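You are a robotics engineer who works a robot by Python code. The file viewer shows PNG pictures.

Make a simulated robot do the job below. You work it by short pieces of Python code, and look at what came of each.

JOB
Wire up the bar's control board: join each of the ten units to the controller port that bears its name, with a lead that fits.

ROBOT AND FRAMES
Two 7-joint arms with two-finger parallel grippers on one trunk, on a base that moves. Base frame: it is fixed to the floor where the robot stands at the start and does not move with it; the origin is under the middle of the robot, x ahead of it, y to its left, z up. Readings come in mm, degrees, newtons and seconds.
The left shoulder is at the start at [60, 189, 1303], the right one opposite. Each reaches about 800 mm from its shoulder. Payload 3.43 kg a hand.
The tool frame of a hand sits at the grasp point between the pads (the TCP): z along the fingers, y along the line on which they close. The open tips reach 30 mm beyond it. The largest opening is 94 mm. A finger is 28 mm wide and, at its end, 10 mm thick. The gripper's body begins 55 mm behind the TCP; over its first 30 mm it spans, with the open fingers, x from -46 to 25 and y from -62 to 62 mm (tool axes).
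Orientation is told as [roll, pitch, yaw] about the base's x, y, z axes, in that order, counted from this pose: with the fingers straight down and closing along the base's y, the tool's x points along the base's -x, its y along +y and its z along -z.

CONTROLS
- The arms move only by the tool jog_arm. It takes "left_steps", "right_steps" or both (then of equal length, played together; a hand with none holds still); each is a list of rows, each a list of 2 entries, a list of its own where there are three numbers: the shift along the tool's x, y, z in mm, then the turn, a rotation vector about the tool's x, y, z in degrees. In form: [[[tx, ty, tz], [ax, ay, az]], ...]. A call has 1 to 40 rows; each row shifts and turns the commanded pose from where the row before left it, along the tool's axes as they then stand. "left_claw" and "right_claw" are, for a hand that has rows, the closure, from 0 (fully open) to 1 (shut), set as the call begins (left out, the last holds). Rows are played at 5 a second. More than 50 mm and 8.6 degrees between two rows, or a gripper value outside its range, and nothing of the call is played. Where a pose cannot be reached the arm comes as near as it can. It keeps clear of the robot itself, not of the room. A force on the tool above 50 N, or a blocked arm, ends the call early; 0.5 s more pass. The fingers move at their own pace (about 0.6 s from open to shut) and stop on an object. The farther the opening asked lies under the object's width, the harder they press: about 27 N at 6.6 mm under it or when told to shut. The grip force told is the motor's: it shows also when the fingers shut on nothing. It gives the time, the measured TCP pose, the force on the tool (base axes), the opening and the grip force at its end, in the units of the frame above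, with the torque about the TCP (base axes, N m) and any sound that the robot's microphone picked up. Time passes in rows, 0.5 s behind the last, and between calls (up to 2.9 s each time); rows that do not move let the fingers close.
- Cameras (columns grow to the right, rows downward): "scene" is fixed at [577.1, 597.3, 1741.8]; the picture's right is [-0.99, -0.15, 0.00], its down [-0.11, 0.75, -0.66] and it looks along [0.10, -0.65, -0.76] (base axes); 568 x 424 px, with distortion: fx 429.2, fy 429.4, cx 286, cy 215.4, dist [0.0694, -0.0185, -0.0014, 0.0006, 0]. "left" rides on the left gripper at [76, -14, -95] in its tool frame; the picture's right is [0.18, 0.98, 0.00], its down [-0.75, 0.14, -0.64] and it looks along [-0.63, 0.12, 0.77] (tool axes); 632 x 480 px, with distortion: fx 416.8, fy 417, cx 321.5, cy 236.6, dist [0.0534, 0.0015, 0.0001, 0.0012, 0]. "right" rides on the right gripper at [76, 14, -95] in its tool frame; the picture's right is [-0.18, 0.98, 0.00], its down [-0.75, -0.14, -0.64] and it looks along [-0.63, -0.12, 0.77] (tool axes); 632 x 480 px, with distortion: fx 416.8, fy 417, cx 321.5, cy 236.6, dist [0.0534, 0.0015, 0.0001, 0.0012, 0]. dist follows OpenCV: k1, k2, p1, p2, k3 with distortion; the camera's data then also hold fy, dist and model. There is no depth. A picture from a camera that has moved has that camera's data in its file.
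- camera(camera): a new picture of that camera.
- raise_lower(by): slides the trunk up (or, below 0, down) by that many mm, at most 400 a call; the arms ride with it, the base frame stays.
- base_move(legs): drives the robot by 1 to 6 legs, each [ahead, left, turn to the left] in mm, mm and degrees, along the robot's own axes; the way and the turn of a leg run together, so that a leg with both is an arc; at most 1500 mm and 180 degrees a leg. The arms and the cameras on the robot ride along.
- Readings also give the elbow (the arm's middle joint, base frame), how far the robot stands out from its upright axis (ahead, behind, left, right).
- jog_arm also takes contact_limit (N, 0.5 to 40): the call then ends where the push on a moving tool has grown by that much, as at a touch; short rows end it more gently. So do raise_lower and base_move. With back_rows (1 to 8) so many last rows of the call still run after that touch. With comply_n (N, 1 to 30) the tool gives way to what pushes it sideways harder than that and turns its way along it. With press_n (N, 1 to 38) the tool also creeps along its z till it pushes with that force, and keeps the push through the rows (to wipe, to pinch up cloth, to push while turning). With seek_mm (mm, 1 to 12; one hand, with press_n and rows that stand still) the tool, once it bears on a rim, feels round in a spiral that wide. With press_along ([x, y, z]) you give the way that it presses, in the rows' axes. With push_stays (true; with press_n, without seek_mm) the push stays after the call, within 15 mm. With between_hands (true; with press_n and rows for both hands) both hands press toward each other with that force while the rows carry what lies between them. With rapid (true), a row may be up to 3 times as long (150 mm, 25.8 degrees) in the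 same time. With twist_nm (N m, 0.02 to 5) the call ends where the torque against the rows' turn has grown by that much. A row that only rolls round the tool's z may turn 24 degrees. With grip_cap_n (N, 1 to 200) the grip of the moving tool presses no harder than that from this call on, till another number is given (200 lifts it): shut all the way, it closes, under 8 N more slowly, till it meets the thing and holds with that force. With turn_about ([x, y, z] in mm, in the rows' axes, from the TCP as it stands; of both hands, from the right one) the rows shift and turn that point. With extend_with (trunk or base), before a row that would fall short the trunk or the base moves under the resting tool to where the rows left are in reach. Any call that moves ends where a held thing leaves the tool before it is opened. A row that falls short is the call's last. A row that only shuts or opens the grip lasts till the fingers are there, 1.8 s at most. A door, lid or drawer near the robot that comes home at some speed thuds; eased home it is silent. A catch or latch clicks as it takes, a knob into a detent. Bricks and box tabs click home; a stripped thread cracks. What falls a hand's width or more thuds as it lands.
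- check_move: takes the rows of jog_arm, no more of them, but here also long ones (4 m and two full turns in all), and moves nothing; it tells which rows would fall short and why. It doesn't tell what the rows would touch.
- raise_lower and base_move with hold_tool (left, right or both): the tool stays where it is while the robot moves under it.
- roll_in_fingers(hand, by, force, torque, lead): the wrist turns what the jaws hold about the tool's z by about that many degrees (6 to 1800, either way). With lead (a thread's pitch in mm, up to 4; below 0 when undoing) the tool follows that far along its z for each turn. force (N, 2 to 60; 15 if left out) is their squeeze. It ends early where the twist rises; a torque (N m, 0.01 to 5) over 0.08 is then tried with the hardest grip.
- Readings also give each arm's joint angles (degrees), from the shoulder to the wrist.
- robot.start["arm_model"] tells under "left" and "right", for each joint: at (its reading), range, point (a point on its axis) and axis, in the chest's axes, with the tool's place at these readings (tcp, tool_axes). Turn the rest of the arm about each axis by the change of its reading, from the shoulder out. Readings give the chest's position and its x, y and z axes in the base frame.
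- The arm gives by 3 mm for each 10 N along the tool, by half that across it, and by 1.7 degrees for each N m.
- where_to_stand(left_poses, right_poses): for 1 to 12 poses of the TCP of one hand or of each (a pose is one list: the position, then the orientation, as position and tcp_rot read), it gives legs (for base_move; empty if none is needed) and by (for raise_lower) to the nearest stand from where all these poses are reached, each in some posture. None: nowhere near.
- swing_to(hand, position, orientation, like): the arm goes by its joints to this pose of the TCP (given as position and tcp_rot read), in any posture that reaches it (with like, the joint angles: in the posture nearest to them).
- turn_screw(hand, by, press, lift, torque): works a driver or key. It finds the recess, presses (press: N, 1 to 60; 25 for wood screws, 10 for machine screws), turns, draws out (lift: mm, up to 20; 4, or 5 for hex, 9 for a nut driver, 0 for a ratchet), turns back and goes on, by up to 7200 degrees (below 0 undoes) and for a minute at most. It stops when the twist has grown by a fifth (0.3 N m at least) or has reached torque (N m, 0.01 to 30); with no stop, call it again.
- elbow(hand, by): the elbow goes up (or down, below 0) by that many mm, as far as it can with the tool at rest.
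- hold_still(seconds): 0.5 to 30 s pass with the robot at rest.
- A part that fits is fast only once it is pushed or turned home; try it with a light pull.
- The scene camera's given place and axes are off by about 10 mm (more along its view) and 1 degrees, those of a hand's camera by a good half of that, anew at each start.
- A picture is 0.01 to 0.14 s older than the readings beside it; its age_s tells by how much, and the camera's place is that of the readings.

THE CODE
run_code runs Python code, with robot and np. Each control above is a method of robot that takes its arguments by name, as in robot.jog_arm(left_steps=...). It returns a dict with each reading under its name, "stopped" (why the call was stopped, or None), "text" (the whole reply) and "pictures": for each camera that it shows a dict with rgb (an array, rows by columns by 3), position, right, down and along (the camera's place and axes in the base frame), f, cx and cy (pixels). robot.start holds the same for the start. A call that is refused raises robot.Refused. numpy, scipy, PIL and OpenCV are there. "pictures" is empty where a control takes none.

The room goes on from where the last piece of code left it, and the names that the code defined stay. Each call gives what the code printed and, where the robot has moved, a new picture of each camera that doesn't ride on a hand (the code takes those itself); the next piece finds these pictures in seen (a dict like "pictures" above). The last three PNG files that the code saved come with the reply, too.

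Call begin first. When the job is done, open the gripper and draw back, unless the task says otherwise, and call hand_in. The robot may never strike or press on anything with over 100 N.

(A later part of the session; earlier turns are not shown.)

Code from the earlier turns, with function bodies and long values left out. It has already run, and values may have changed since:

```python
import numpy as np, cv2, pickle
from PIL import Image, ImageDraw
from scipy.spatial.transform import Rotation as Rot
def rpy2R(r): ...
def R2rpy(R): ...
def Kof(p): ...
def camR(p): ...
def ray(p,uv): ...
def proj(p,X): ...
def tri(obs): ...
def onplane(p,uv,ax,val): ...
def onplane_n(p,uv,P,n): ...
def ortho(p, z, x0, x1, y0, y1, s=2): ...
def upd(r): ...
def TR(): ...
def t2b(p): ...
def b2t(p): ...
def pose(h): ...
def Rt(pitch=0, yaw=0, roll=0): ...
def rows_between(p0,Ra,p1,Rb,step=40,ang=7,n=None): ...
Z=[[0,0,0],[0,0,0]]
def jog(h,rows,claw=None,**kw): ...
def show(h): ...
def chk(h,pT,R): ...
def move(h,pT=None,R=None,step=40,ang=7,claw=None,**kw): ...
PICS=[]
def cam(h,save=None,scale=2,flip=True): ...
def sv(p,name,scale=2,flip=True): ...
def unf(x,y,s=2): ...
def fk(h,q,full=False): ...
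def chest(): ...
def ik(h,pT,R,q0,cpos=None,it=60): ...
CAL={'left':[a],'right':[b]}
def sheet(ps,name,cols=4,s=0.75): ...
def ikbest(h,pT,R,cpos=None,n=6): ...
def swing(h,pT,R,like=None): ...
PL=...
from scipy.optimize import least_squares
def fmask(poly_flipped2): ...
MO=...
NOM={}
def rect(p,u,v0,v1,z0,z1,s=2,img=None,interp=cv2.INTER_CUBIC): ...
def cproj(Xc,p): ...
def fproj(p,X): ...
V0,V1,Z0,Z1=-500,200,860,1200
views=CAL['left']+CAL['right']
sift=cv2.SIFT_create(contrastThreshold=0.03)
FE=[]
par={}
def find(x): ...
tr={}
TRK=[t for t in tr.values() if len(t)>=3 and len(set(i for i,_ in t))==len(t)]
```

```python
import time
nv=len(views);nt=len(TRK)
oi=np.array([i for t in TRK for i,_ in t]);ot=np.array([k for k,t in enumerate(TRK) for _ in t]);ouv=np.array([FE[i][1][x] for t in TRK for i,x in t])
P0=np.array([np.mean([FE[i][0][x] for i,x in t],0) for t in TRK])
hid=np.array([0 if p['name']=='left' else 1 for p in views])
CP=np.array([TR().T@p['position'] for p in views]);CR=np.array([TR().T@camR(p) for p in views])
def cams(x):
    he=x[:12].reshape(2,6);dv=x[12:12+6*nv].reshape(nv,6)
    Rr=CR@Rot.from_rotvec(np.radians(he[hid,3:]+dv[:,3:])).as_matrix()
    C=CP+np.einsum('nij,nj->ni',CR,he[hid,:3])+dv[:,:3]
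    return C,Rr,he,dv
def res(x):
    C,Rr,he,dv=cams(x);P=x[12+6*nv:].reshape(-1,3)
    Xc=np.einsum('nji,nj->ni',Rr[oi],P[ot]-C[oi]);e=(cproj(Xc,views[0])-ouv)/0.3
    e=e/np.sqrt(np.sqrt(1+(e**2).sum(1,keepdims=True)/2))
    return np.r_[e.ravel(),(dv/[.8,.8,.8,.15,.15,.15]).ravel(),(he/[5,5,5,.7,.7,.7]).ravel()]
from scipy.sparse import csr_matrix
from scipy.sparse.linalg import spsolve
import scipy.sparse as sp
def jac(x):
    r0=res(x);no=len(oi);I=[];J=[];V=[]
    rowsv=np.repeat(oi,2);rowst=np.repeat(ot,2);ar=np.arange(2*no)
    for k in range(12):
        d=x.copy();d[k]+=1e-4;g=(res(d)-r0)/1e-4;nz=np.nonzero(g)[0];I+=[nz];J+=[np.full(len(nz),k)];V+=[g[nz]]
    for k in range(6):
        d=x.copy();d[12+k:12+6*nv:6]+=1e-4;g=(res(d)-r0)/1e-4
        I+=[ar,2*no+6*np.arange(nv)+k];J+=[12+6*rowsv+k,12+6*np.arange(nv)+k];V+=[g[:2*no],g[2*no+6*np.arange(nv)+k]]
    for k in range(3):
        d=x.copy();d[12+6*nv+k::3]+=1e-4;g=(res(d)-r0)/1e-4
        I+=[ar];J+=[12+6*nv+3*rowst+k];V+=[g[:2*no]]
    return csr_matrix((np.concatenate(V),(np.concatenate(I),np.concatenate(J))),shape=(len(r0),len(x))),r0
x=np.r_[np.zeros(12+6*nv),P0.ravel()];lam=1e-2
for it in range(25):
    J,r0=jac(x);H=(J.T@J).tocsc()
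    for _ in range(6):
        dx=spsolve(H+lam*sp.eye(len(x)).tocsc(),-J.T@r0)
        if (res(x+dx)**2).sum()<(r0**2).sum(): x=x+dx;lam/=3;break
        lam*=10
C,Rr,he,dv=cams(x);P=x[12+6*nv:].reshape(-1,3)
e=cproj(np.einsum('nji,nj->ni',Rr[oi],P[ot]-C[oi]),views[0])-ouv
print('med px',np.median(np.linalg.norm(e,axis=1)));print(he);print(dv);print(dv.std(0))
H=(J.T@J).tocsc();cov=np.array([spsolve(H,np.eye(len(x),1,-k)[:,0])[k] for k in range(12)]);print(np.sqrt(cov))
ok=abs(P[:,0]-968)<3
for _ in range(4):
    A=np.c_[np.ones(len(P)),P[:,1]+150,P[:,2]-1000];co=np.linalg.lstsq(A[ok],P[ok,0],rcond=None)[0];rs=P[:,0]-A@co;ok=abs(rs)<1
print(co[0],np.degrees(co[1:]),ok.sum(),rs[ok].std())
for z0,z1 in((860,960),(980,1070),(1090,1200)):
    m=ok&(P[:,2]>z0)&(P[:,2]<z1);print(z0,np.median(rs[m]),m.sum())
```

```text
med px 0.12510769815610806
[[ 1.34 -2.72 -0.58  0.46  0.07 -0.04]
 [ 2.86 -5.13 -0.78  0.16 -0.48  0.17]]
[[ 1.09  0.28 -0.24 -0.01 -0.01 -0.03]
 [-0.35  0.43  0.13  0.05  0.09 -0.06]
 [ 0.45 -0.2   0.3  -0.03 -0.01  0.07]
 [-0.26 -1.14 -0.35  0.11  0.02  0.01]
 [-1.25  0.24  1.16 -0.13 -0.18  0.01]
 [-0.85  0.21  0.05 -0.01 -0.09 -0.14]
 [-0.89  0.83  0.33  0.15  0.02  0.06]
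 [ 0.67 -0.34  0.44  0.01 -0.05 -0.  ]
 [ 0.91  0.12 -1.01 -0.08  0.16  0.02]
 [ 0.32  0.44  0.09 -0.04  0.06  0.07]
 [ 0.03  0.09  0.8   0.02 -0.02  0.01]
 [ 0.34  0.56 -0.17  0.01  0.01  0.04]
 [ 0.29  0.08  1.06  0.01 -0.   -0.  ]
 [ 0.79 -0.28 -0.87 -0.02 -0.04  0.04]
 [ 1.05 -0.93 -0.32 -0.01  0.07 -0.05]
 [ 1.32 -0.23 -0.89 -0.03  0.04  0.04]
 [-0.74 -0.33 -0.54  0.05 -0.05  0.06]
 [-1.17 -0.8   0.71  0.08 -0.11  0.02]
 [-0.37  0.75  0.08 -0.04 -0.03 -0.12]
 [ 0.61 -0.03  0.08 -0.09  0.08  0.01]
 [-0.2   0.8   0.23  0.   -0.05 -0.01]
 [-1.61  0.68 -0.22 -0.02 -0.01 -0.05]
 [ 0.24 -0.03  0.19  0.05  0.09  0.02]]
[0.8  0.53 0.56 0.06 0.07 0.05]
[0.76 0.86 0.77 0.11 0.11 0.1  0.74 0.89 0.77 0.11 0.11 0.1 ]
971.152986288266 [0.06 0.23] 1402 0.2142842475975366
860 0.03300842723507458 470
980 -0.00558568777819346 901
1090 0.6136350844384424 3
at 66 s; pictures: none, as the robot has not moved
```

```python
for z0,z1 in((860,960),(980,1070),(1090,1200)):
    m=(P[:,2]>z0)&(P[:,2]<z1);print(z0,np.percentile(rs[m],[10,25,50,75,90]),m.sum())
HE={'left':he[0].copy(),'right':he[1].copy()}
def corr(p):
    if p.get('corr') or p['name']=='scene': return p
    R=camR(p);h=HE[p['name']];p['raw']=(np.array(p['position']),R)
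    setcam(p,p['position']+R@h[:3],R@Rot.from_rotvec(np.radians(h[3:])).as_matrix());p['corr']=True
    return p
def setcam(p,C,R):
    p['position']=np.array(C);p['right'],p['down'],p['along']=R.T
for i,p in enumerate(views):
    corr(p);setcam(p,TR()@C[i],TR()@Rr[i])
FP=co.copy()
def faceu(v,z): return FP[0]+FP[1]*(v+150)+FP[2]*(z-1000)
def rect(p,u,v0,v1,z0,z1,s=2,img=None,interp=cv2.INTER_CUBIC):
    vs=v1-np.arange(int((v1-v0)*s))/s;zs=z1-np.arange(int((z1-z0)*s))/s
    V,Zz=np.meshgrid(vs,zs);U=faceu(V,Zz) if u is None else np.full_like(V,u)
    P=np.stack([U,V,Zz],-1).reshape(-1,3)@TR().T
    uv=fproj(p,P).reshape(V.shape+(2,)).astype(np.float32)
    return cv2.remap(p['rgb'] if img is None else img,uv[...,0],uv[...,1],interp)
s=4;acc=0;W=0
for p in views:
    im=rect(p,None,V0,V1,Z0,Z1,s).astype(float);m=cv2.erode(rect(p,None,V0,V1,Z0,Z1,s,img=MO[p['name']],interp=cv2.INTER_NEAREST),np.ones((9,9)))/255.
    c=b2t(p['position']);V,Zz=np.meshgrid(V1-np.arange(im.shape[1])/s,Z1-np.arange(im.shape[0])/s)
    d=np.sqrt((971-c[0])**2+(V-c[1])**2+(Zz-c[2])**2);w=cv2.blur(m,(15,15))*m*((971-c[0])/d/(d/200))**8
    acc=acc+im*w[...,None];W=W+w
MAP=(acc/(W[...,None]+1e-12)).astype(np.uint8)
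Image.fromarray(MAP).resize((1960,952),Image.LANCZOS).save('map.png')
```

```text
860 [-0.37 -0.13  0.03  0.17  0.33] 497
980 [-0.22 -0.09 -0.    0.09  0.21] 926
1090 [0.19 0.35 0.61 0.71 0.77] 3
at 66 s; pictures: map.png
```

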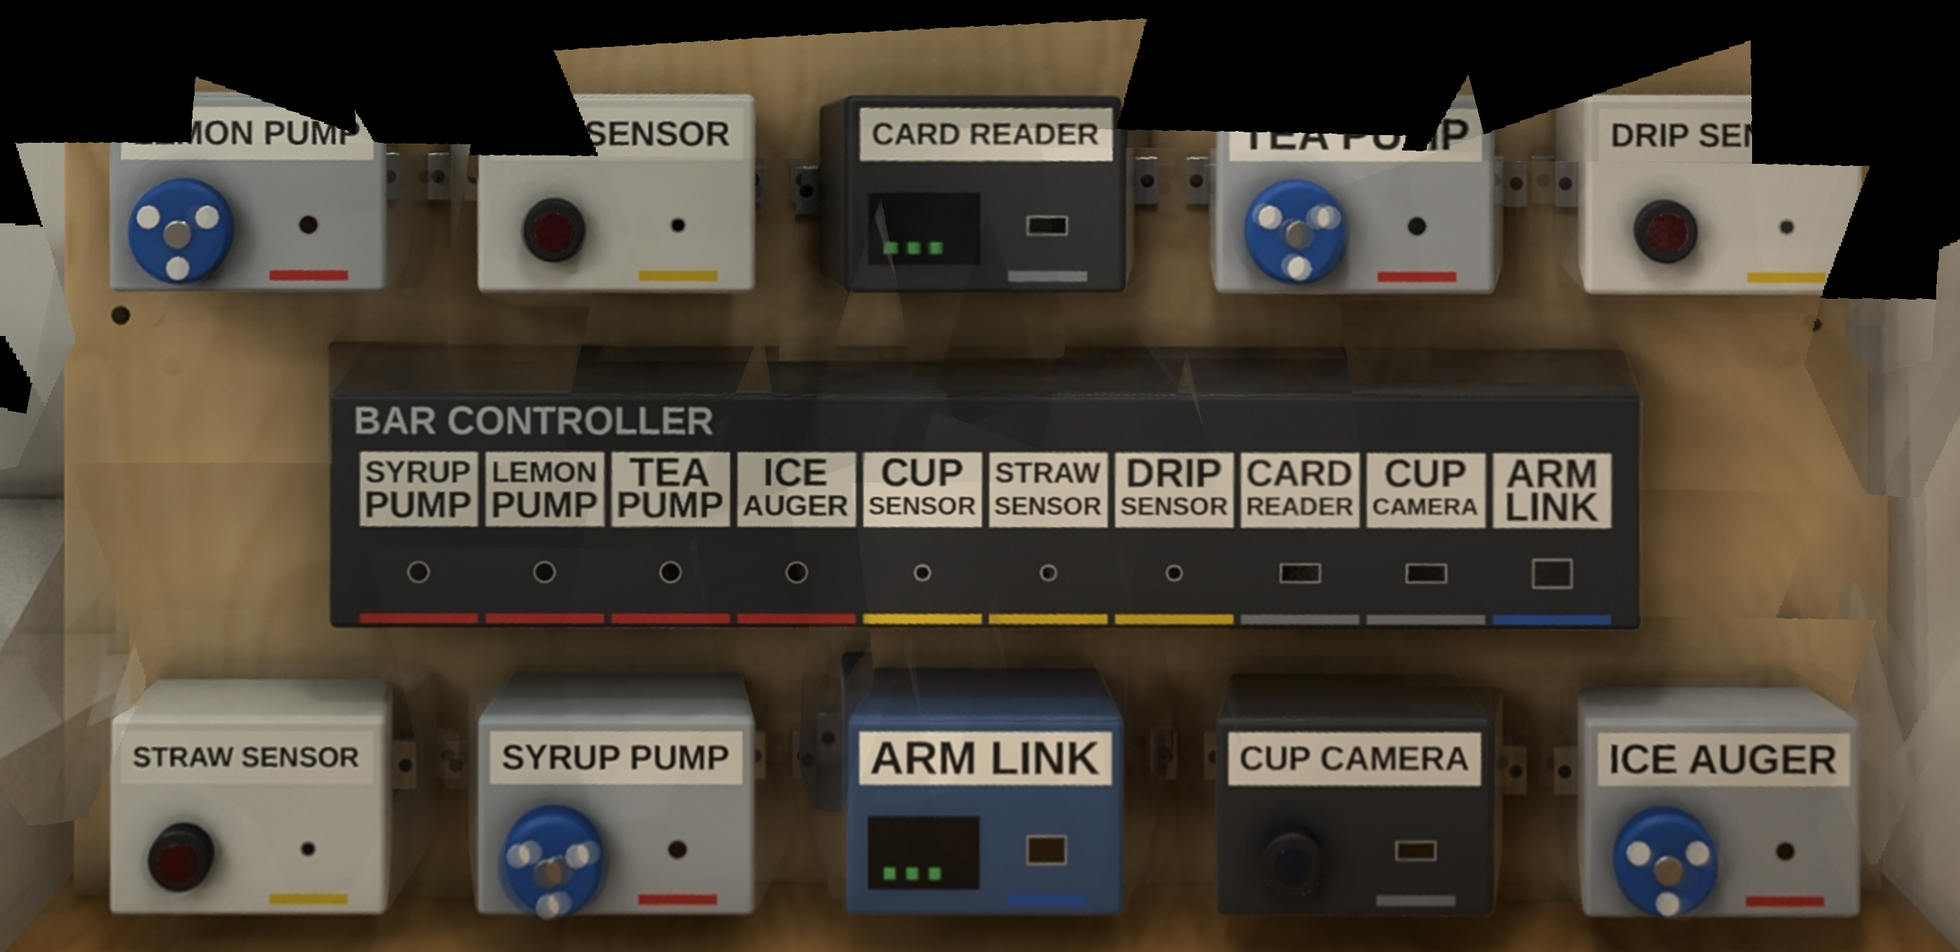

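```python
names=['syrup','lemon','tea','ice','cupS','straw','drip','card','cam','arm']
px={}
for i,n in enumerate(names): px['c_'+n]=(418.5+126*i,572+i*0.15)
for i,n in enumerate(['lemon','cupS','card','tea','drip']): px['u_'+n]=(308.5+369.5*i,224.5+i*.5)
for i,n in enumerate(['straw','syrup','arm','cam','ice']): px['u_'+n]=(308+369.3*i,849+i*.5)
PORT={};G=cv2.cvtColor(MAP,cv2.COLOR_RGB2GRAY).astype(np.float32)
I=Image.new('RGB',(240*7,240*3))
for k,(n,(x_,y_)) in enumerate(px.items()):
    c=np.array([x_,y_])*4/2.8+0.2;best=None
    for dx in np.arange(-3,3.1,.25):
        for dy in np.arange(-3,3.1,.25):
            w=cv2.getRectSubPix(G,(73,57),(c[0]+dx,c[1]+dy));e=((w-w[::-1,::-1])**2).sum()
            if best is None or e<best[0]: best=(e,c[0]+dx,c[1]+dy)
    v,z=V1-best[1]/4,Z1-best[2]/4;PORT[n]=np.array([faceu(v,z),v,z]);print(n,PORT[n])
    I.paste(Image.fromarray(cv2.getRectSubPix(MAP,(80,80),best[1:])).resize((240,240),Image.BICUBIC),(k%7*240,k//7*240))
I.save('ports.png')
pickle.dump(dict(PORT=PORT,HE=HE,MAP=MAP,FP=FP),open('state.pkl','wb'))
```

```text
c_syrup [971.36  50.61 995.85]
c_lemon [971.31   5.67 995.8 ]
c_tea [971.26 -39.39 995.74]
c_ice [971.21 -84.45 995.69]
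c_cupS [ 971.16 -129.33  995.57]
c_straw [ 971.11 -174.39  995.52]
c_drip [ 971.06 -219.26  995.47]
c_card [ 971.01 -264.26  995.41]
c_cam [ 970.96 -309.33  995.3 ]
c_arm [ 970.91 -354.33  995.18]
u_lemon [ 971.9    89.96 1119.83]
u_cupS [ 971.75  -42.07 1119.66]
u_card [ 971.6  -173.97 1119.54]
u_tea [ 971.45 -305.93 1119.3 ]
u_drip [ 971.31 -438.02 1118.99]
u_straw [971.01  90.08 896.92]
u_syrup [970.86 -41.88 896.68]
u_arm [ 970.71 -173.71  896.5 ]
u_cam [ 970.57 -305.6   896.26]
u_ice [ 970.42 -437.56  896.02]
at 66 s; pictures: ports.png
```

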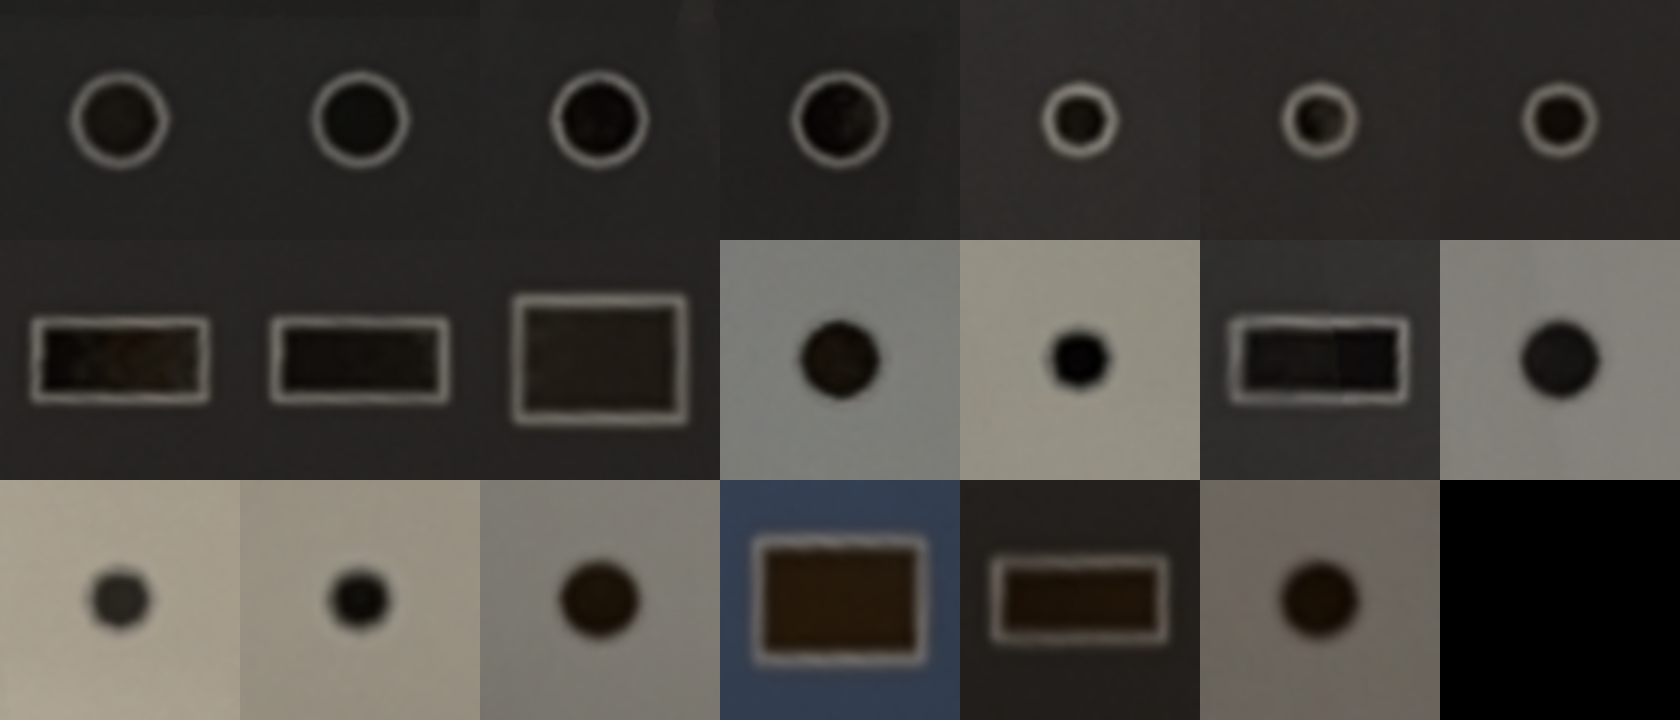

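```python
_cam0=cam
def cam(h,save=None,scale=2,flip=True):
    return corr(_cam0(h,save,scale,flip))
r=upd(robot.raise_lower(by=130));print(b2t(chest()[0]))
TV=[]
for h,p,o in (('left',[680,20,1010],(-25,0,0)),('right',[690,-310,1010],(-25,0,0))):
    R=Rt(*o);t=chk(h,p,R);print(t)
    if 'every row' in t:
        move(h,p,R);jog(h,[Z]);show(h);TV.append(cam(h,h+'.png'))
```

```text
[ 273.96 -148.38 1228.5 ]
every row is in reach
  off by [0.53 0.8  7.6 ] 1.1 | t: 70.3 left_position: [668.9, 127.0, 1017.6] left_tcp_rot: [-0.2, 23.9, 8.8] left_force: [0.7, 0.2, 0.2] left_torque: [-0.02, 0.02, 0.0] left_width: 94.1 left_grasp_force: 0.0 left_joint angles: [-2.2, 44.0, 8.1, 95.9, 1.4, 55.8, 1.3] left_elbow: [574.7, 123.4, 1415.9] left hand out of reach, appro
left T [ 680.43   20.81 1017.4 ] rpyT [-0.2 23.9 -0.2] F [ 0.09 -0.72 -0.1 ] w 94.1 g 0.1 j [-2.2, 44.0, 8.1, 95.9, 1.4, 55.8, 1.3] t 70.5
right hand would fall short: row 6 (row 6: joint 6 at its end (1 is at the shoulder); short by 18.0 mm and 4.0 degrees; the last pose is in reach with the trunk moved by 50.0 mm; with extend_with the robot looks for a place from which the rows are in reach)
at 71 s; pictures: scene, left.png
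```

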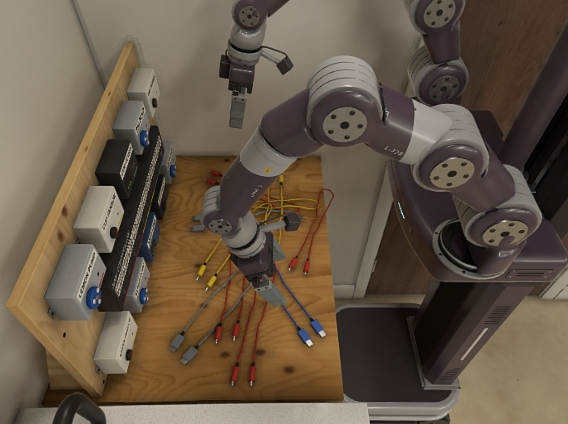

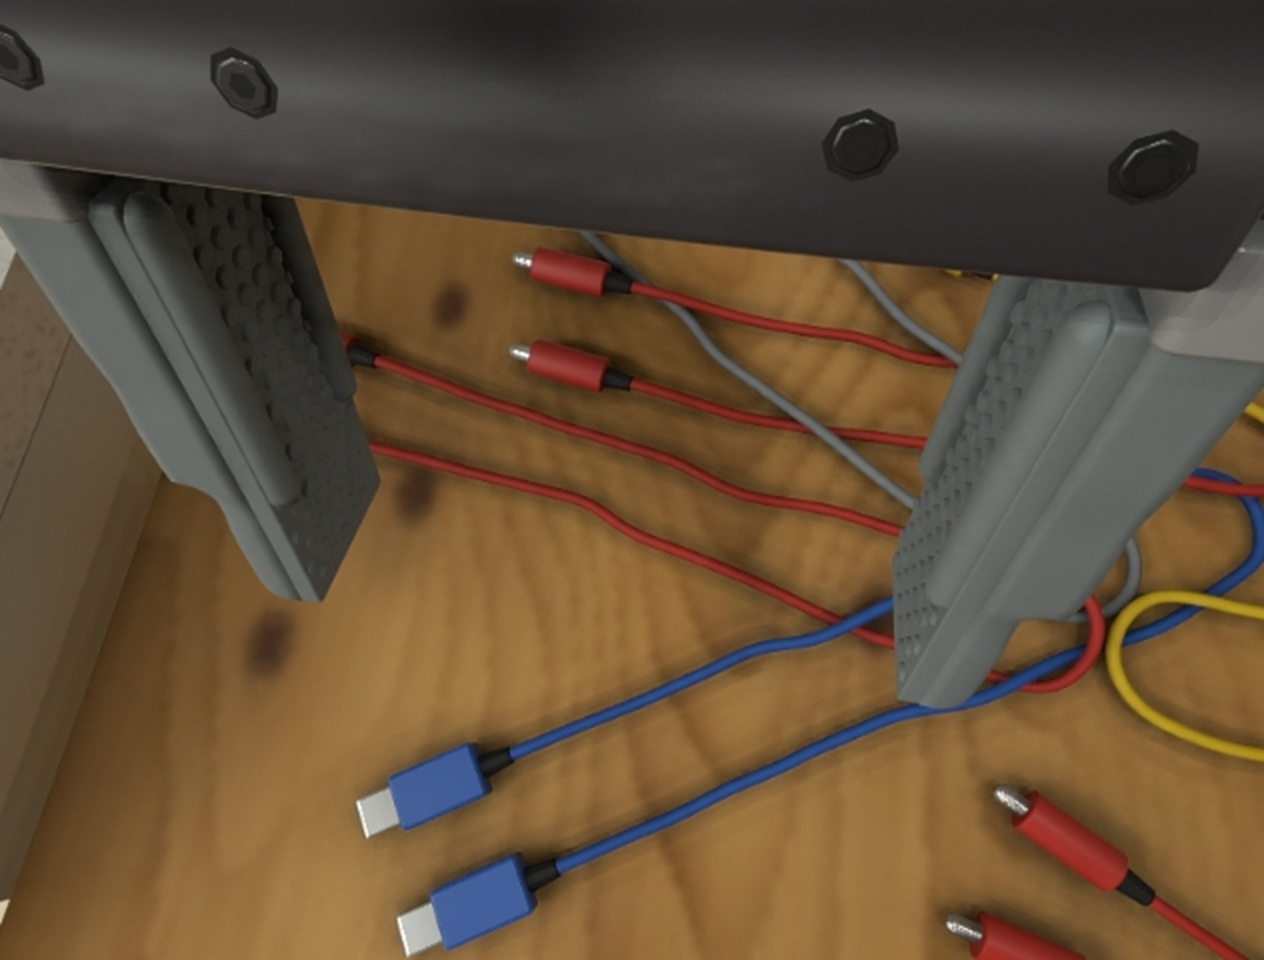

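```python
def look(h,p,o,name=None):
    R=Rt(*o);t=chk(h,p,R)
    if 'every row' not in t: print(t);return None
    move(h,p,R);jog(h,[Z]);q=cam(h,name);TV.append(q);return q
look('right',[690,-320,1000],(-15,0,0),'r1.png')
look('left',[720,-70,980],(-12,0,0),'l1.png')
look('right',[760,-300,980],(-10,0,0),'r2.png')
```

```text
off by [ 1.16 -1.18 -4.1 ] 0.4 | t: 74.7 left_position: [723.7, 44.2, 979.0] left_tcp_rot: [0.0, 11.9, 9.3] left_force: [0.3, -0.3, -0.6] left_torque: [-0.01, 0.0, 0.0] left_width: 94.1 left_grasp_force: 0.0 left_joint angles: [-14.1, 48.3, 9.4, 90.8, 4.4, 42.9, 11.1] left_elbow: [589.0, 66.4, 1392.8] right_position: [798.9, -178.4
at 75 s; pictures: scene, r1.png, l1.png, r2.png
```

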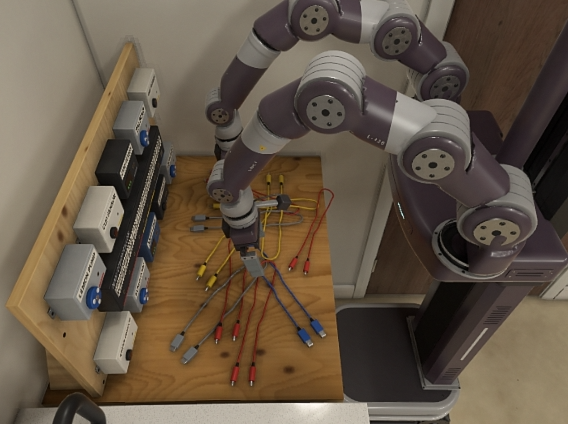

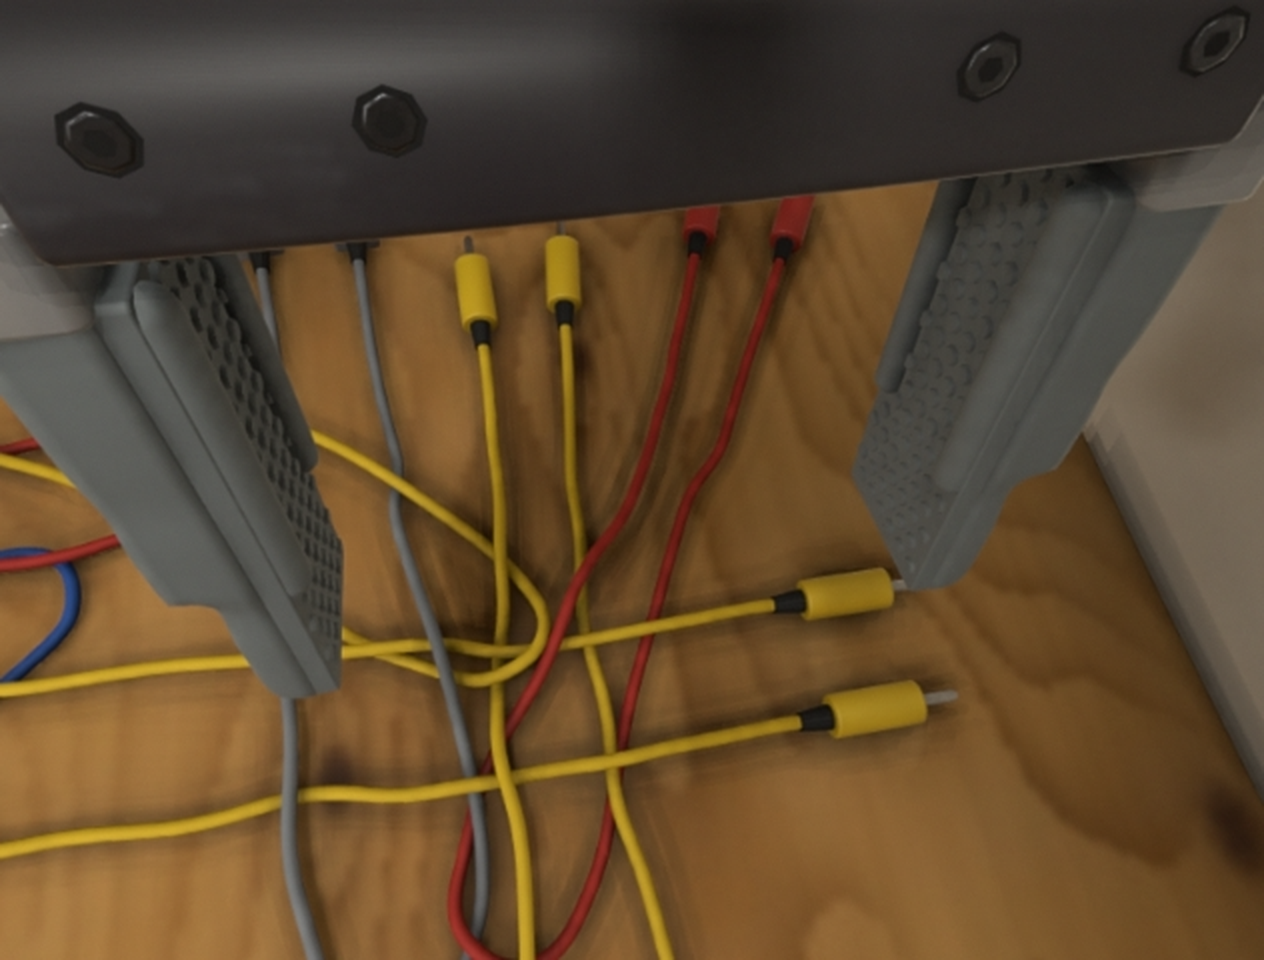

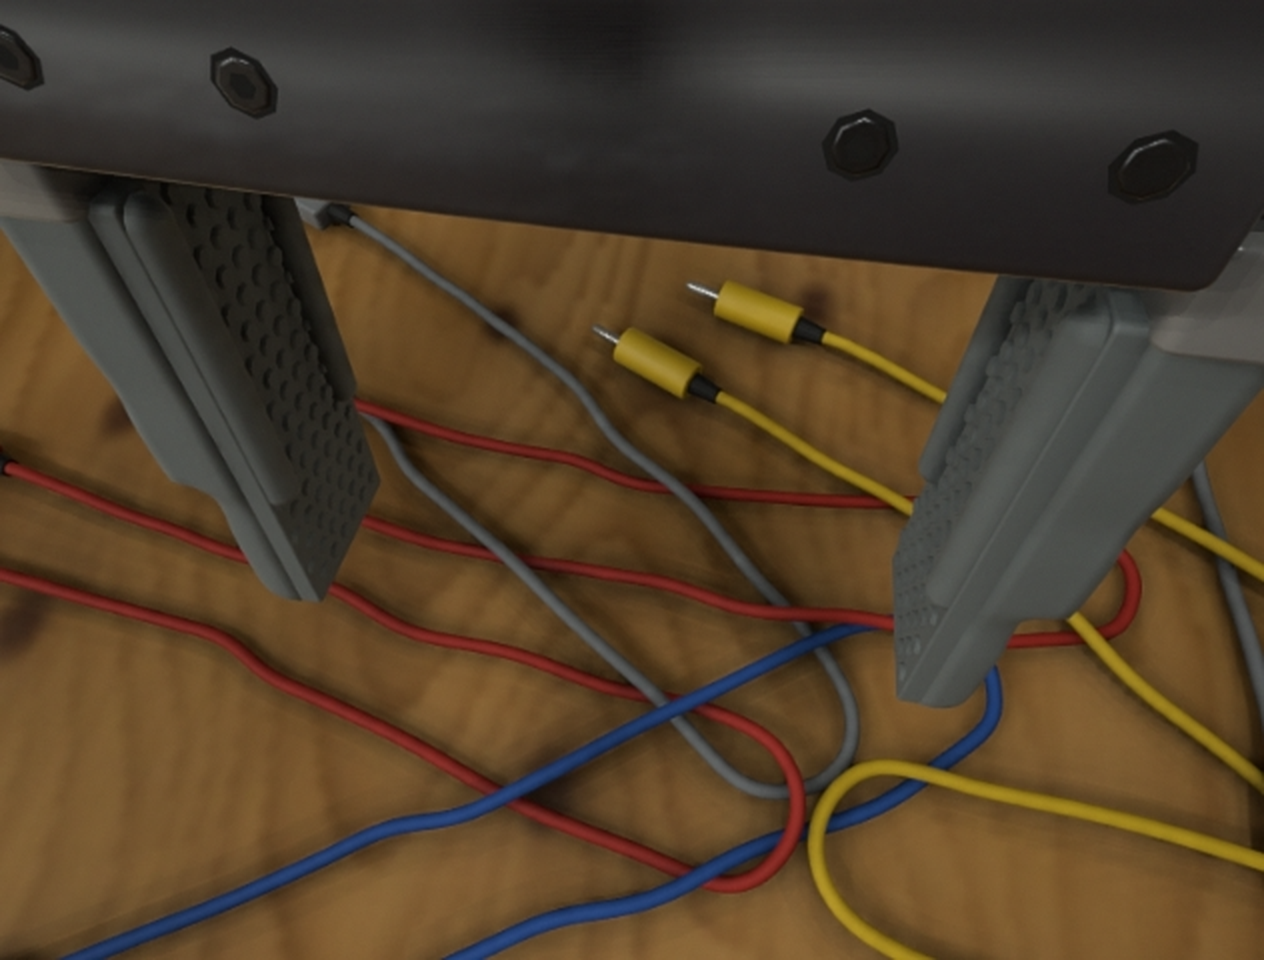

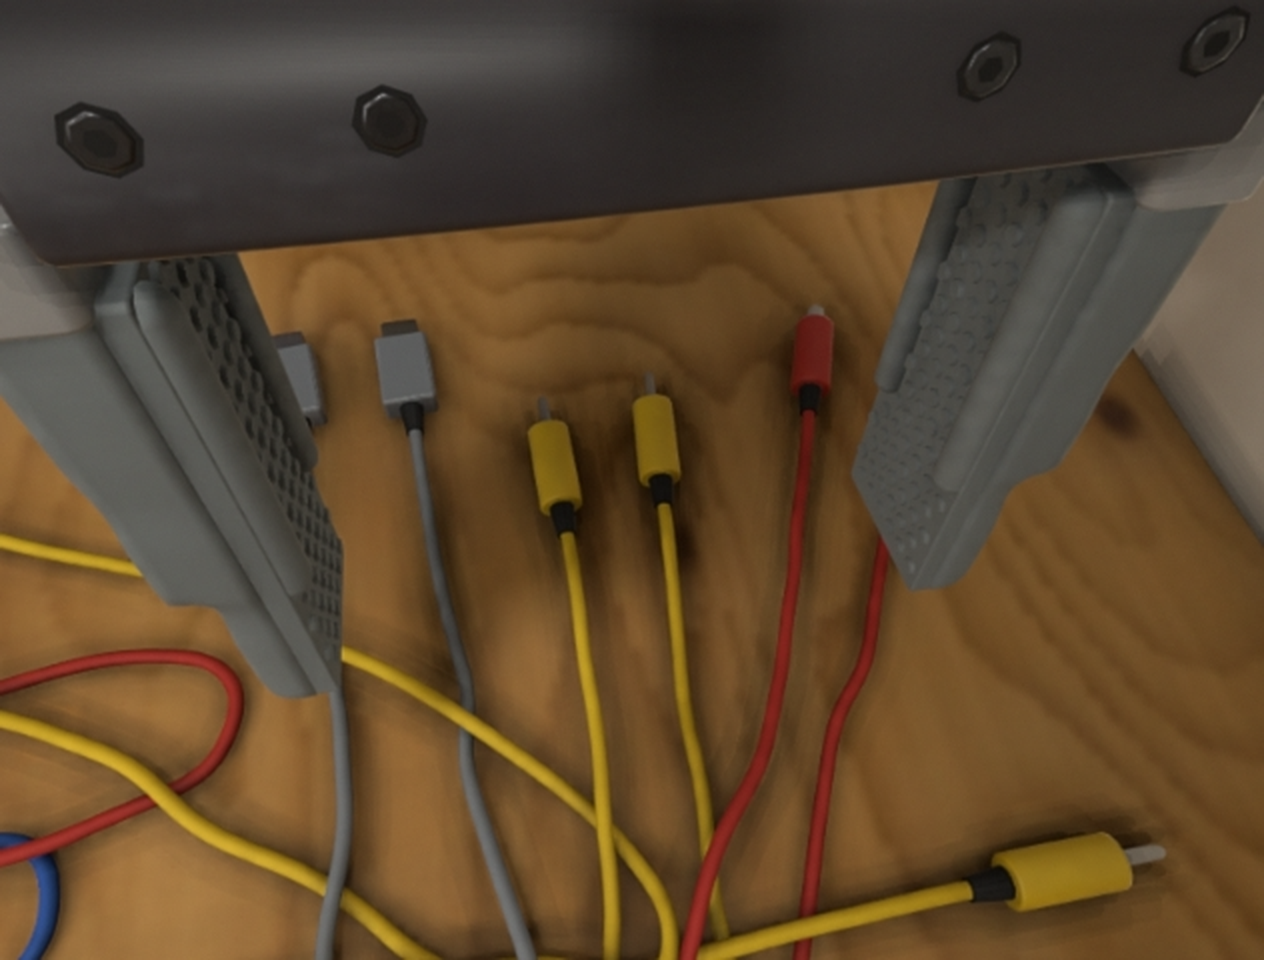

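```python
for i,p in enumerate(TV): print(i,p['name'],b2t(p['position']))
l0,r1,l1,r2=TV
def T3(*obs):
    X,e=tri([(p,unf(*uv)) for p,uv in obs]);return b2t(X),np.round(np.abs(e).max(),1)
print('y3 tip far',T3((r1,(903,583)),(r2,(1165,852))))
print('y3 relief end',T3((r1,(773,604)),(r2,(972,890))))
print('y2 relief end',T3((r1,(484,346)),(r2,(566,533))),T3((r1,(565,324)),(r2,(663,504))))
print('y2 tip',T3((r1,(468,237)),(r2,(544,398))))
print('knot',T3((l0,(413,496)),(l1,(12,620))))
def orthoT(p,z,u0,u1,v0,v1,s=4,grid=10,img=None):
    us=u1-np.arange(int((u1-u0)*s))/s;vs=v1-np.arange(int((v1-v0)*s))/s
    V,U=np.meshgrid(vs,us);Pp=np.stack([U,V,np.full_like(U,z)],-1).reshape(-1,3)@TR().T
    uv=fproj(p,Pp).reshape(U.shape+(2,)).astype(np.float32)
    im=cv2.remap(p['rgb'] if img is None else img,uv[...,0],uv[...,1],cv2.INTER_CUBIC)
    if not grid: return im
    I=Image.fromarray(im);d=ImageDraw.Draw(I)
    for x in range(int(np.ceil(u0/grid)*grid),int(u1),grid):
        d.line([(0,(u1-x)*s),(10,(u1-x)*s)],fill=(0,255,0));d.text((12,(u1-x)*s-5),str(x),fill=(0,255,0))
    for y in range(int(np.ceil(v0/grid)*grid),int(v1),grid):
        d.line([((v1-y)*s,0),((v1-y)*s,10)],fill=(0,255,0));d.text(((v1-y)*s-8,12),str(y),fill=(0,255,0))
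    return I
orthoT(r2,857,660,940,-520,-190,4,20).save('o.png')
orthoT(l0,857,560,840,-130,230,4,20).save('o2.png')
print('wall',[b2t(onplane(r1,unf(*q),2,851)) for q in ((1090,440),(1260,785))],[b2t(onplane(r2,unf(*q),2,851)) for q in ((1138,355),(1260,540))])
print('counter',[b2t(onplane(l0,unf(*q),2,851)) for q in ((165,478),(10,905))])
```

```text
0 left [ 647.51    8.31 1134.67]
1 right [ 634.48 -301.78 1111.69]
2 left [ 664.97  -84.67 1087.68]
3 right [ 699.29 -281.81 1078.9 ]
y3 tip far (array([ 697.95, -418.13,  868.32]), np.float64(2.6))
y3 relief end (array([ 699.35, -377.28,  857.89]), np.float64(0.9))
y2 relief end (array([ 813.49, -297.92,  852.27]), np.float64(1.4)) (array([ 816.64, -328.55,  855.37]), np.float64(1.2))
y2 tip (array([ 861.89, -298.3 ,  855.55]), np.float64(0.7))
knot (array([709.89, 113.68, 854.74]), np.float64(1.6))
wall [array([ 742.37, -509.67,  851.  ]), array([ 624.07, -509.77,  851.  ])] [array([ 847.51, -506.3 ,  851.  ]), array([ 774.2 , -506.34,  851.  ])]
counter [array([702.81, 206.87, 851.  ]), array([561.3 , 208.47, 851.  ])]
at 75 s; pictures: o.png, o2.png
```

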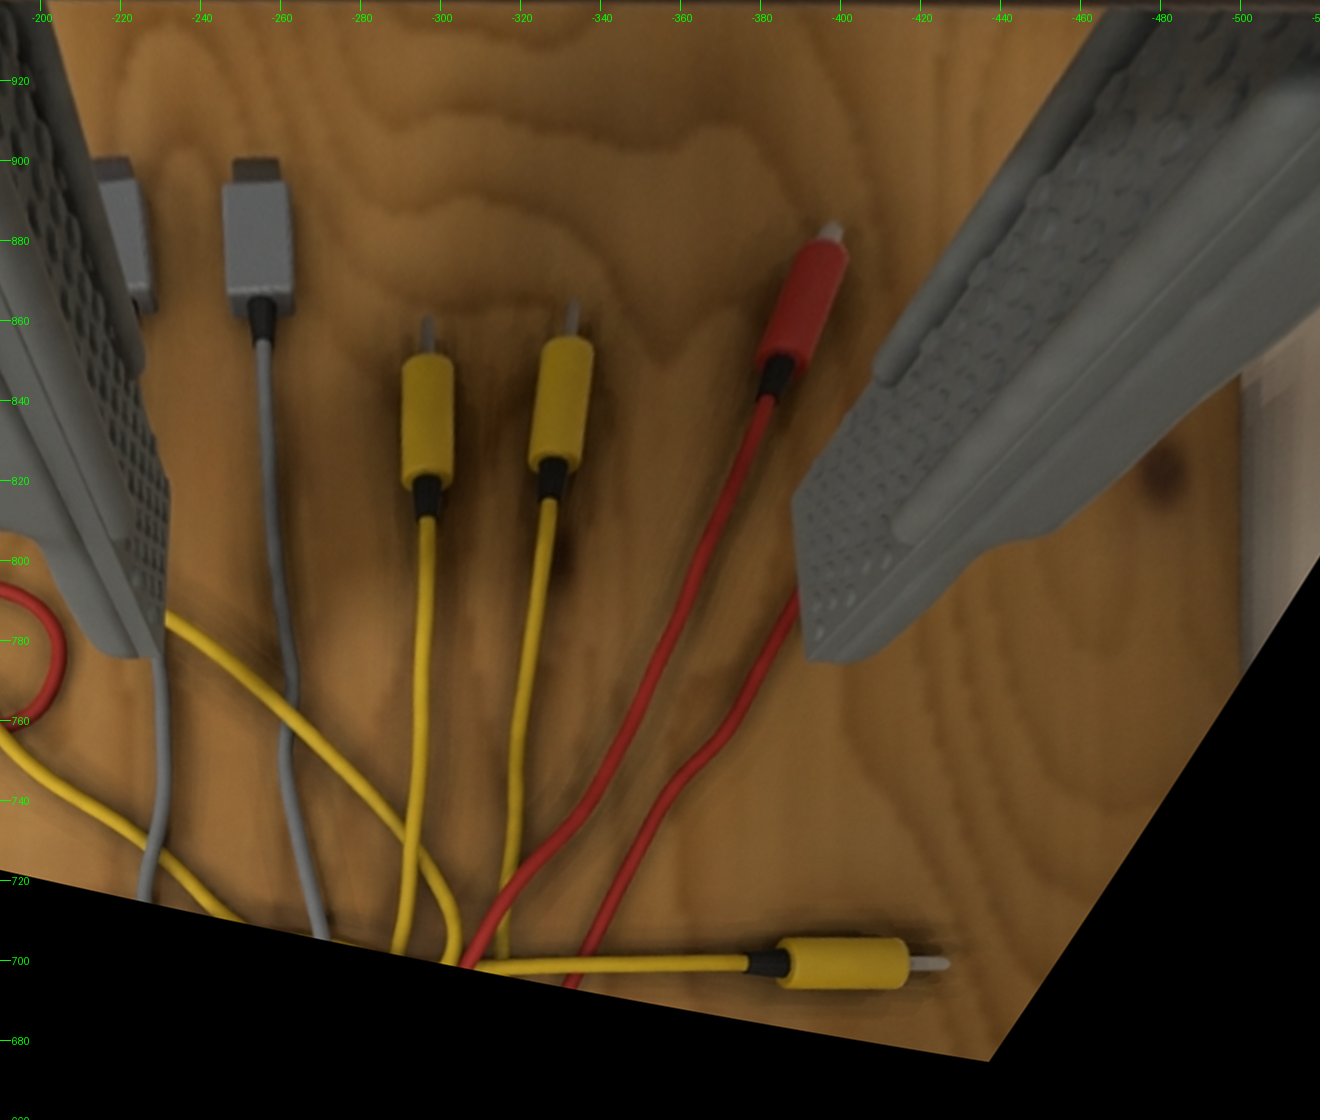

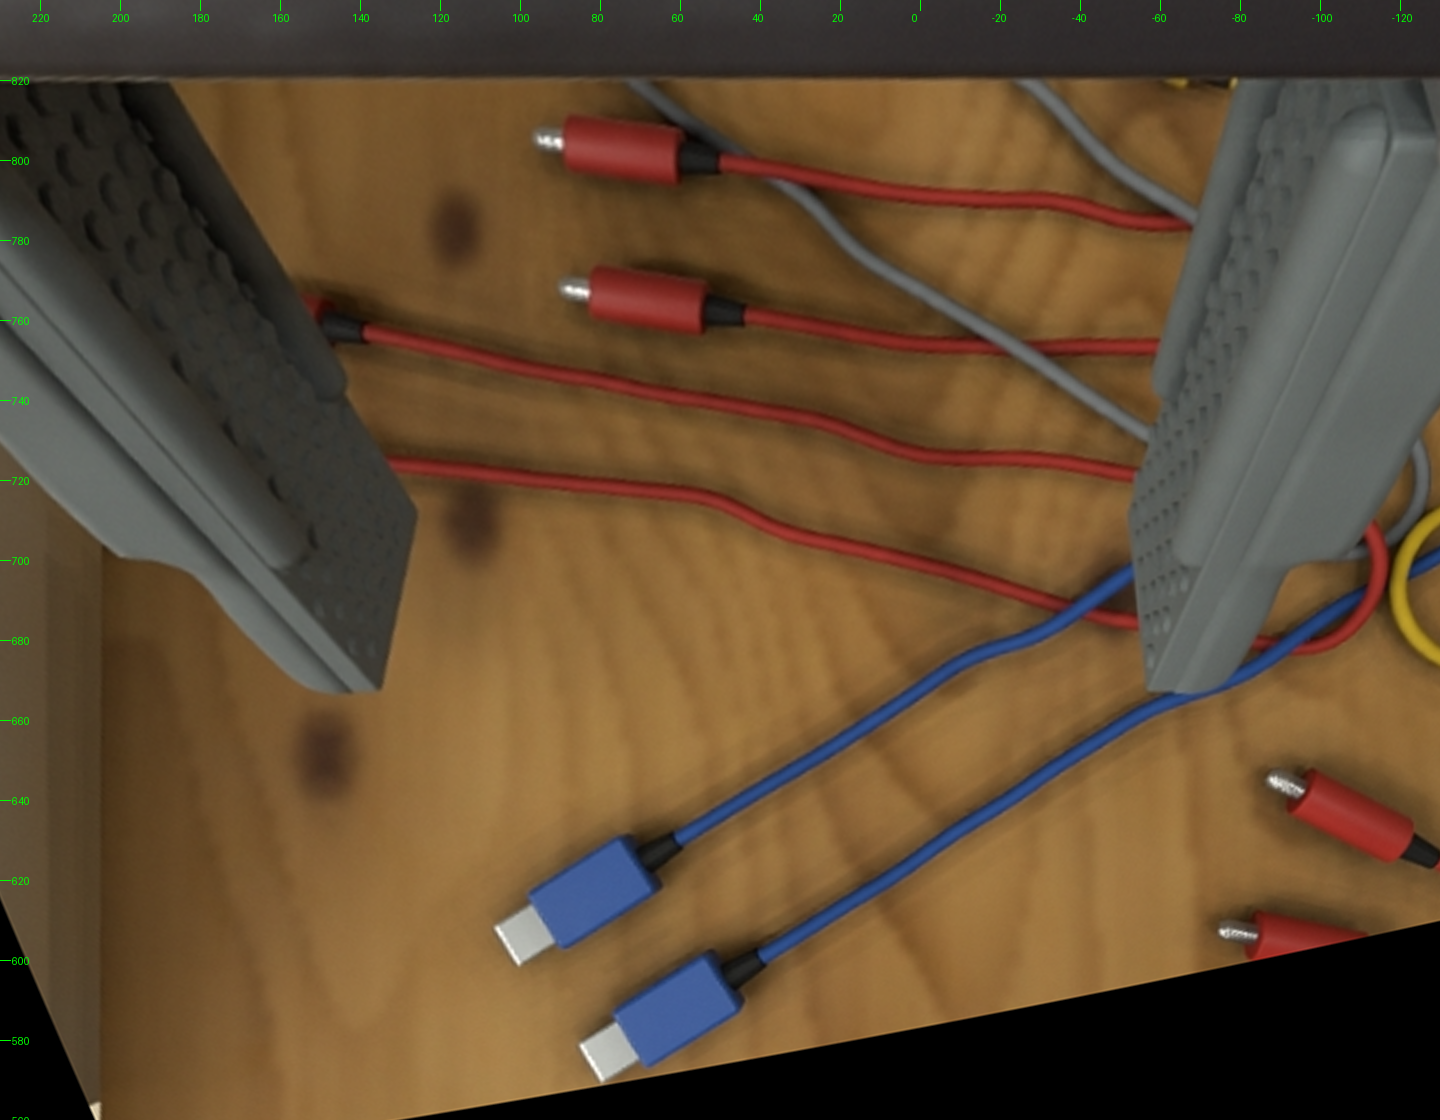

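```python
def mkLM():
    global LM,GM
    GM=cv2.cvtColor(MAP,cv2.COLOR_RGB2GRAY).astype(np.float32)
    m=np.zeros(GM.shape,np.uint8)
    def box(v0,v1,z0,z1): m[int((Z1-z1)*4):int((Z1-z0)*4),int((V1-v1)*4):int((V1-v0)*4)]=255
    box(-380,76,979,1052)
    for n,p in PORT.items():
        if n[0]=='u':
            box(p[1]-19,p[1]+19,p[2]-19,p[2]+14);box(p[1]-22,p[1]+66,p[2]+21,p[2]+41)
    m[cv2.dilate((MAP.sum(2)==0).astype(np.uint8),np.ones((49,49)))>0]=0
    c=cv2.goodFeaturesToTrack(GM,900,0.012,22,mask=m,blockSize=15)[:,0].astype(int)
    ex=[((V1-p[1])*4,(Z1-p[2])*4) for p in PORT.values()]
    LM=np.vstack([c,np.round(ex).astype(int)])
def localize(p,apply=True,verbose=True,rng=4.5):
    hw=20;R_=int(rng*4)
    C0=np.array(p['position']);Rc0=camR(p)
    v=V1-LM[:,0]/4;z=Z1-LM[:,1]/4;X=np.c_[faceu(v,z),v,z]@TR().T
    uv=fproj(p,X);dep=(X-C0)@Rc0[:,2]
    vis=(uv[:,0]>12)&(uv[:,0]<620)&(uv[:,1]>12)&(uv[:,1]<400)&(dep>50)&(np.linalg.norm(X-C0,axis=1)<400)
    g=cv2.cvtColor(p['rgb'],cv2.COLOR_RGB2GRAY).astype(np.float32)
    G=rect(p,None,V0,V1,Z0,Z1,4,img=g)
    o=[]
    for k in np.where(vis)[0]:
        x_,y_=LM[k]
        if y_-hw-R_<0 or y_+hw+R_+1>G.shape[0]: continue
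        t=GM[y_-hw:y_+hw+1,x_-hw:x_+hw+1];w=G[y_-hw-R_:y_+hw+R_+1,x_-hw-R_:x_+hw+R_+1]
        s=cv2.matchTemplate(w,t,cv2.TM_CCOEFF_NORMED);j,i=np.unravel_index(s.argmax(),s.shape)
        if s[j,i]<0.88 or min(i,j)==0 or max(i,j)==2*R_: continue
        cx_=s[j,i-1]-2*s[j,i]+s[j,i+1];cy_=s[j-1,i]-2*s[j,i]+s[j+1,i]
        if max(cx_,cy_)>-0.004: continue
        dx=i-R_+(s[j,i-1]-s[j,i+1])/2/cx_;dy=j-R_+(s[j-1,i]-s[j+1,i])/2/cy_
        o.append((k,dx/4,dy/4))
    if len(o)<3:
        if verbose: print('loc: too few',len(o))
        return None
    o=np.array(o);md=np.median(o[:,1:],0);o=o[np.linalg.norm(o[:,1:]-md,axis=1)<2];k=o[:,0].astype(int)
    if len(o)<3: return None
    vv=v[k]-o[:,1];zz=z[k]-o[:,2];ob=fproj(p,np.c_[faceu(vv,zz),vv,zz]@TR().T)
    def f(x):
        Rc=Rc0@Rot.from_rotvec(np.radians(x[3:])).as_matrix()
        e=(cproj((X[k]-C0-TR()@x[:3])@Rc,p)-ob)/0.4;e=e/np.sqrt(np.sqrt(1+(e**2).sum(1,keepdims=True)))
        return np.r_[e.ravel(),x/[1,1,1,.1,.1,.1]]
    s=least_squares(f,np.zeros(6));x=s.x
    if verbose: print('loc n',len(k),'d',x,'res',round(float(np.median(np.abs(s.fun[:-6]))*.4),2))
    if apply: setcam(p,C0+TR()@x[:3],Rc0@Rot.from_rotvec(np.radians(x[3:])).as_matrix());p['loc']=len(k)
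    return x
mkLM();print(len(LM))
extra=[corr(p) for p in PICS[:4]]
for p in extra: localize(p)
for p in views[::4]: localize(p,False)
s=4;acc=0;W=0
for p in views+extra:
    im=rect(p,None,V0,V1,Z0,Z1,s).astype(float);m=cv2.erode(rect(p,None,V0,V1,Z0,Z1,s,img=MO[p['name']],interp=cv2.INTER_NEAREST),np.ones((9,9)))/255.
    c=b2t(p['position']);V,Zz=np.meshgrid(V1-np.arange(im.shape[1])/s,Z1-np.arange(im.shape[0])/s)
    d=np.sqrt((971-c[0])**2+(V-c[1])**2+(Zz-c[2])**2);w=cv2.blur(m,(15,15))*m*((971-c[0])/d/(d/200))**6
    acc=acc+im*w[...,None];W=W+w
MAP=(acc/(W[...,None]+1e-12)).astype(np.uint8);mkLM();print(len(LM))
I=Image.fromarray(MAP);d=ImageDraw.Draw(I)
for x_,y_ in LM: d.ellipse([x_-3,y_-3,x_+3,y_+3],fill=(0,255,0))
I.resize((1400,680),Image.LANCZOS).save('map.png')
# nominal mount, and tool pose from the camera
MT={}
for h,sg in(('left',1),('right',-1)):
    ps=[p for p in PICS if p['name']==h and 'raw' in p]
    Rm=Rot.from_matrix([p['R'].T@p['raw'][1] for p in ps]).mean().as_matrix()
    t=np.mean([p['R'].T@(p['raw'][0]-p['tcp']) for p in ps],0);print(h,t,np.std([p['R'].T@(p['raw'][0]-p['tcp']) for p in ps],0),Rm.round(3))
    t=np.array([76,-14*sg,-95.])
    MT[h]=(t+Rm@HE[h][:3],Rm@Rot.from_rotvec(np.radians(HE[h][3:])).as_matrix());print(MT[h][0])
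def toolof(p):
    t,Rm=MT[p['name']];R=camR(p)@Rm.T;return np.array(p['position'])-R@t,R
```

```text
383
loc: too few 0
loc: too few 0
loc n 183 d [ 2.01  0.12 -0.94  0.11  0.08  0.04] res 0.03
loc n 159 d [ 1.7  -1.57 -1.04  0.15 -0.16 -0.05] res 0.04
loc n 116 d [ 0.03 -0.12 -0.01 -0.    0.02 -0.  ] res 0.03
loc n 107 d [ 0.84 -0.85  0.32  0.05  0.23  0.01] res 0.06
loc n 87 d [-0.04 -0.08 -0.03 -0.01  0.02 -0.01] res 0.03
loc n 100 d [ 0.03 -0.01  0.05  0.01 -0.    0.01] res 0.02
loc n 166 d [-0.02  0.08 -0.04 -0.01 -0.02  0.01] res 0.03
loc n 53 d [ 0.11  0.14 -0.03  0.   -0.04 -0.01] res 0.03
422
left [ 76.01 -15.11 -95.05] [0.68 0.97 1.02] [[ 0.18 -0.75 -0.63]
 [ 0.98  0.14  0.12]
 [-0.   -0.64  0.77]]
[ 78.66 -13.13 -93.7 ]
right [ 76.48  14.46 -94.67] [0.88 0.79 0.77] [[-0.18 -0.75 -0.63]
 [ 0.98 -0.14 -0.12]
 [ 0.   -0.64  0.77]]
[ 79.84  17.63 -92.31]
at 75 s; pictures: map.png
```

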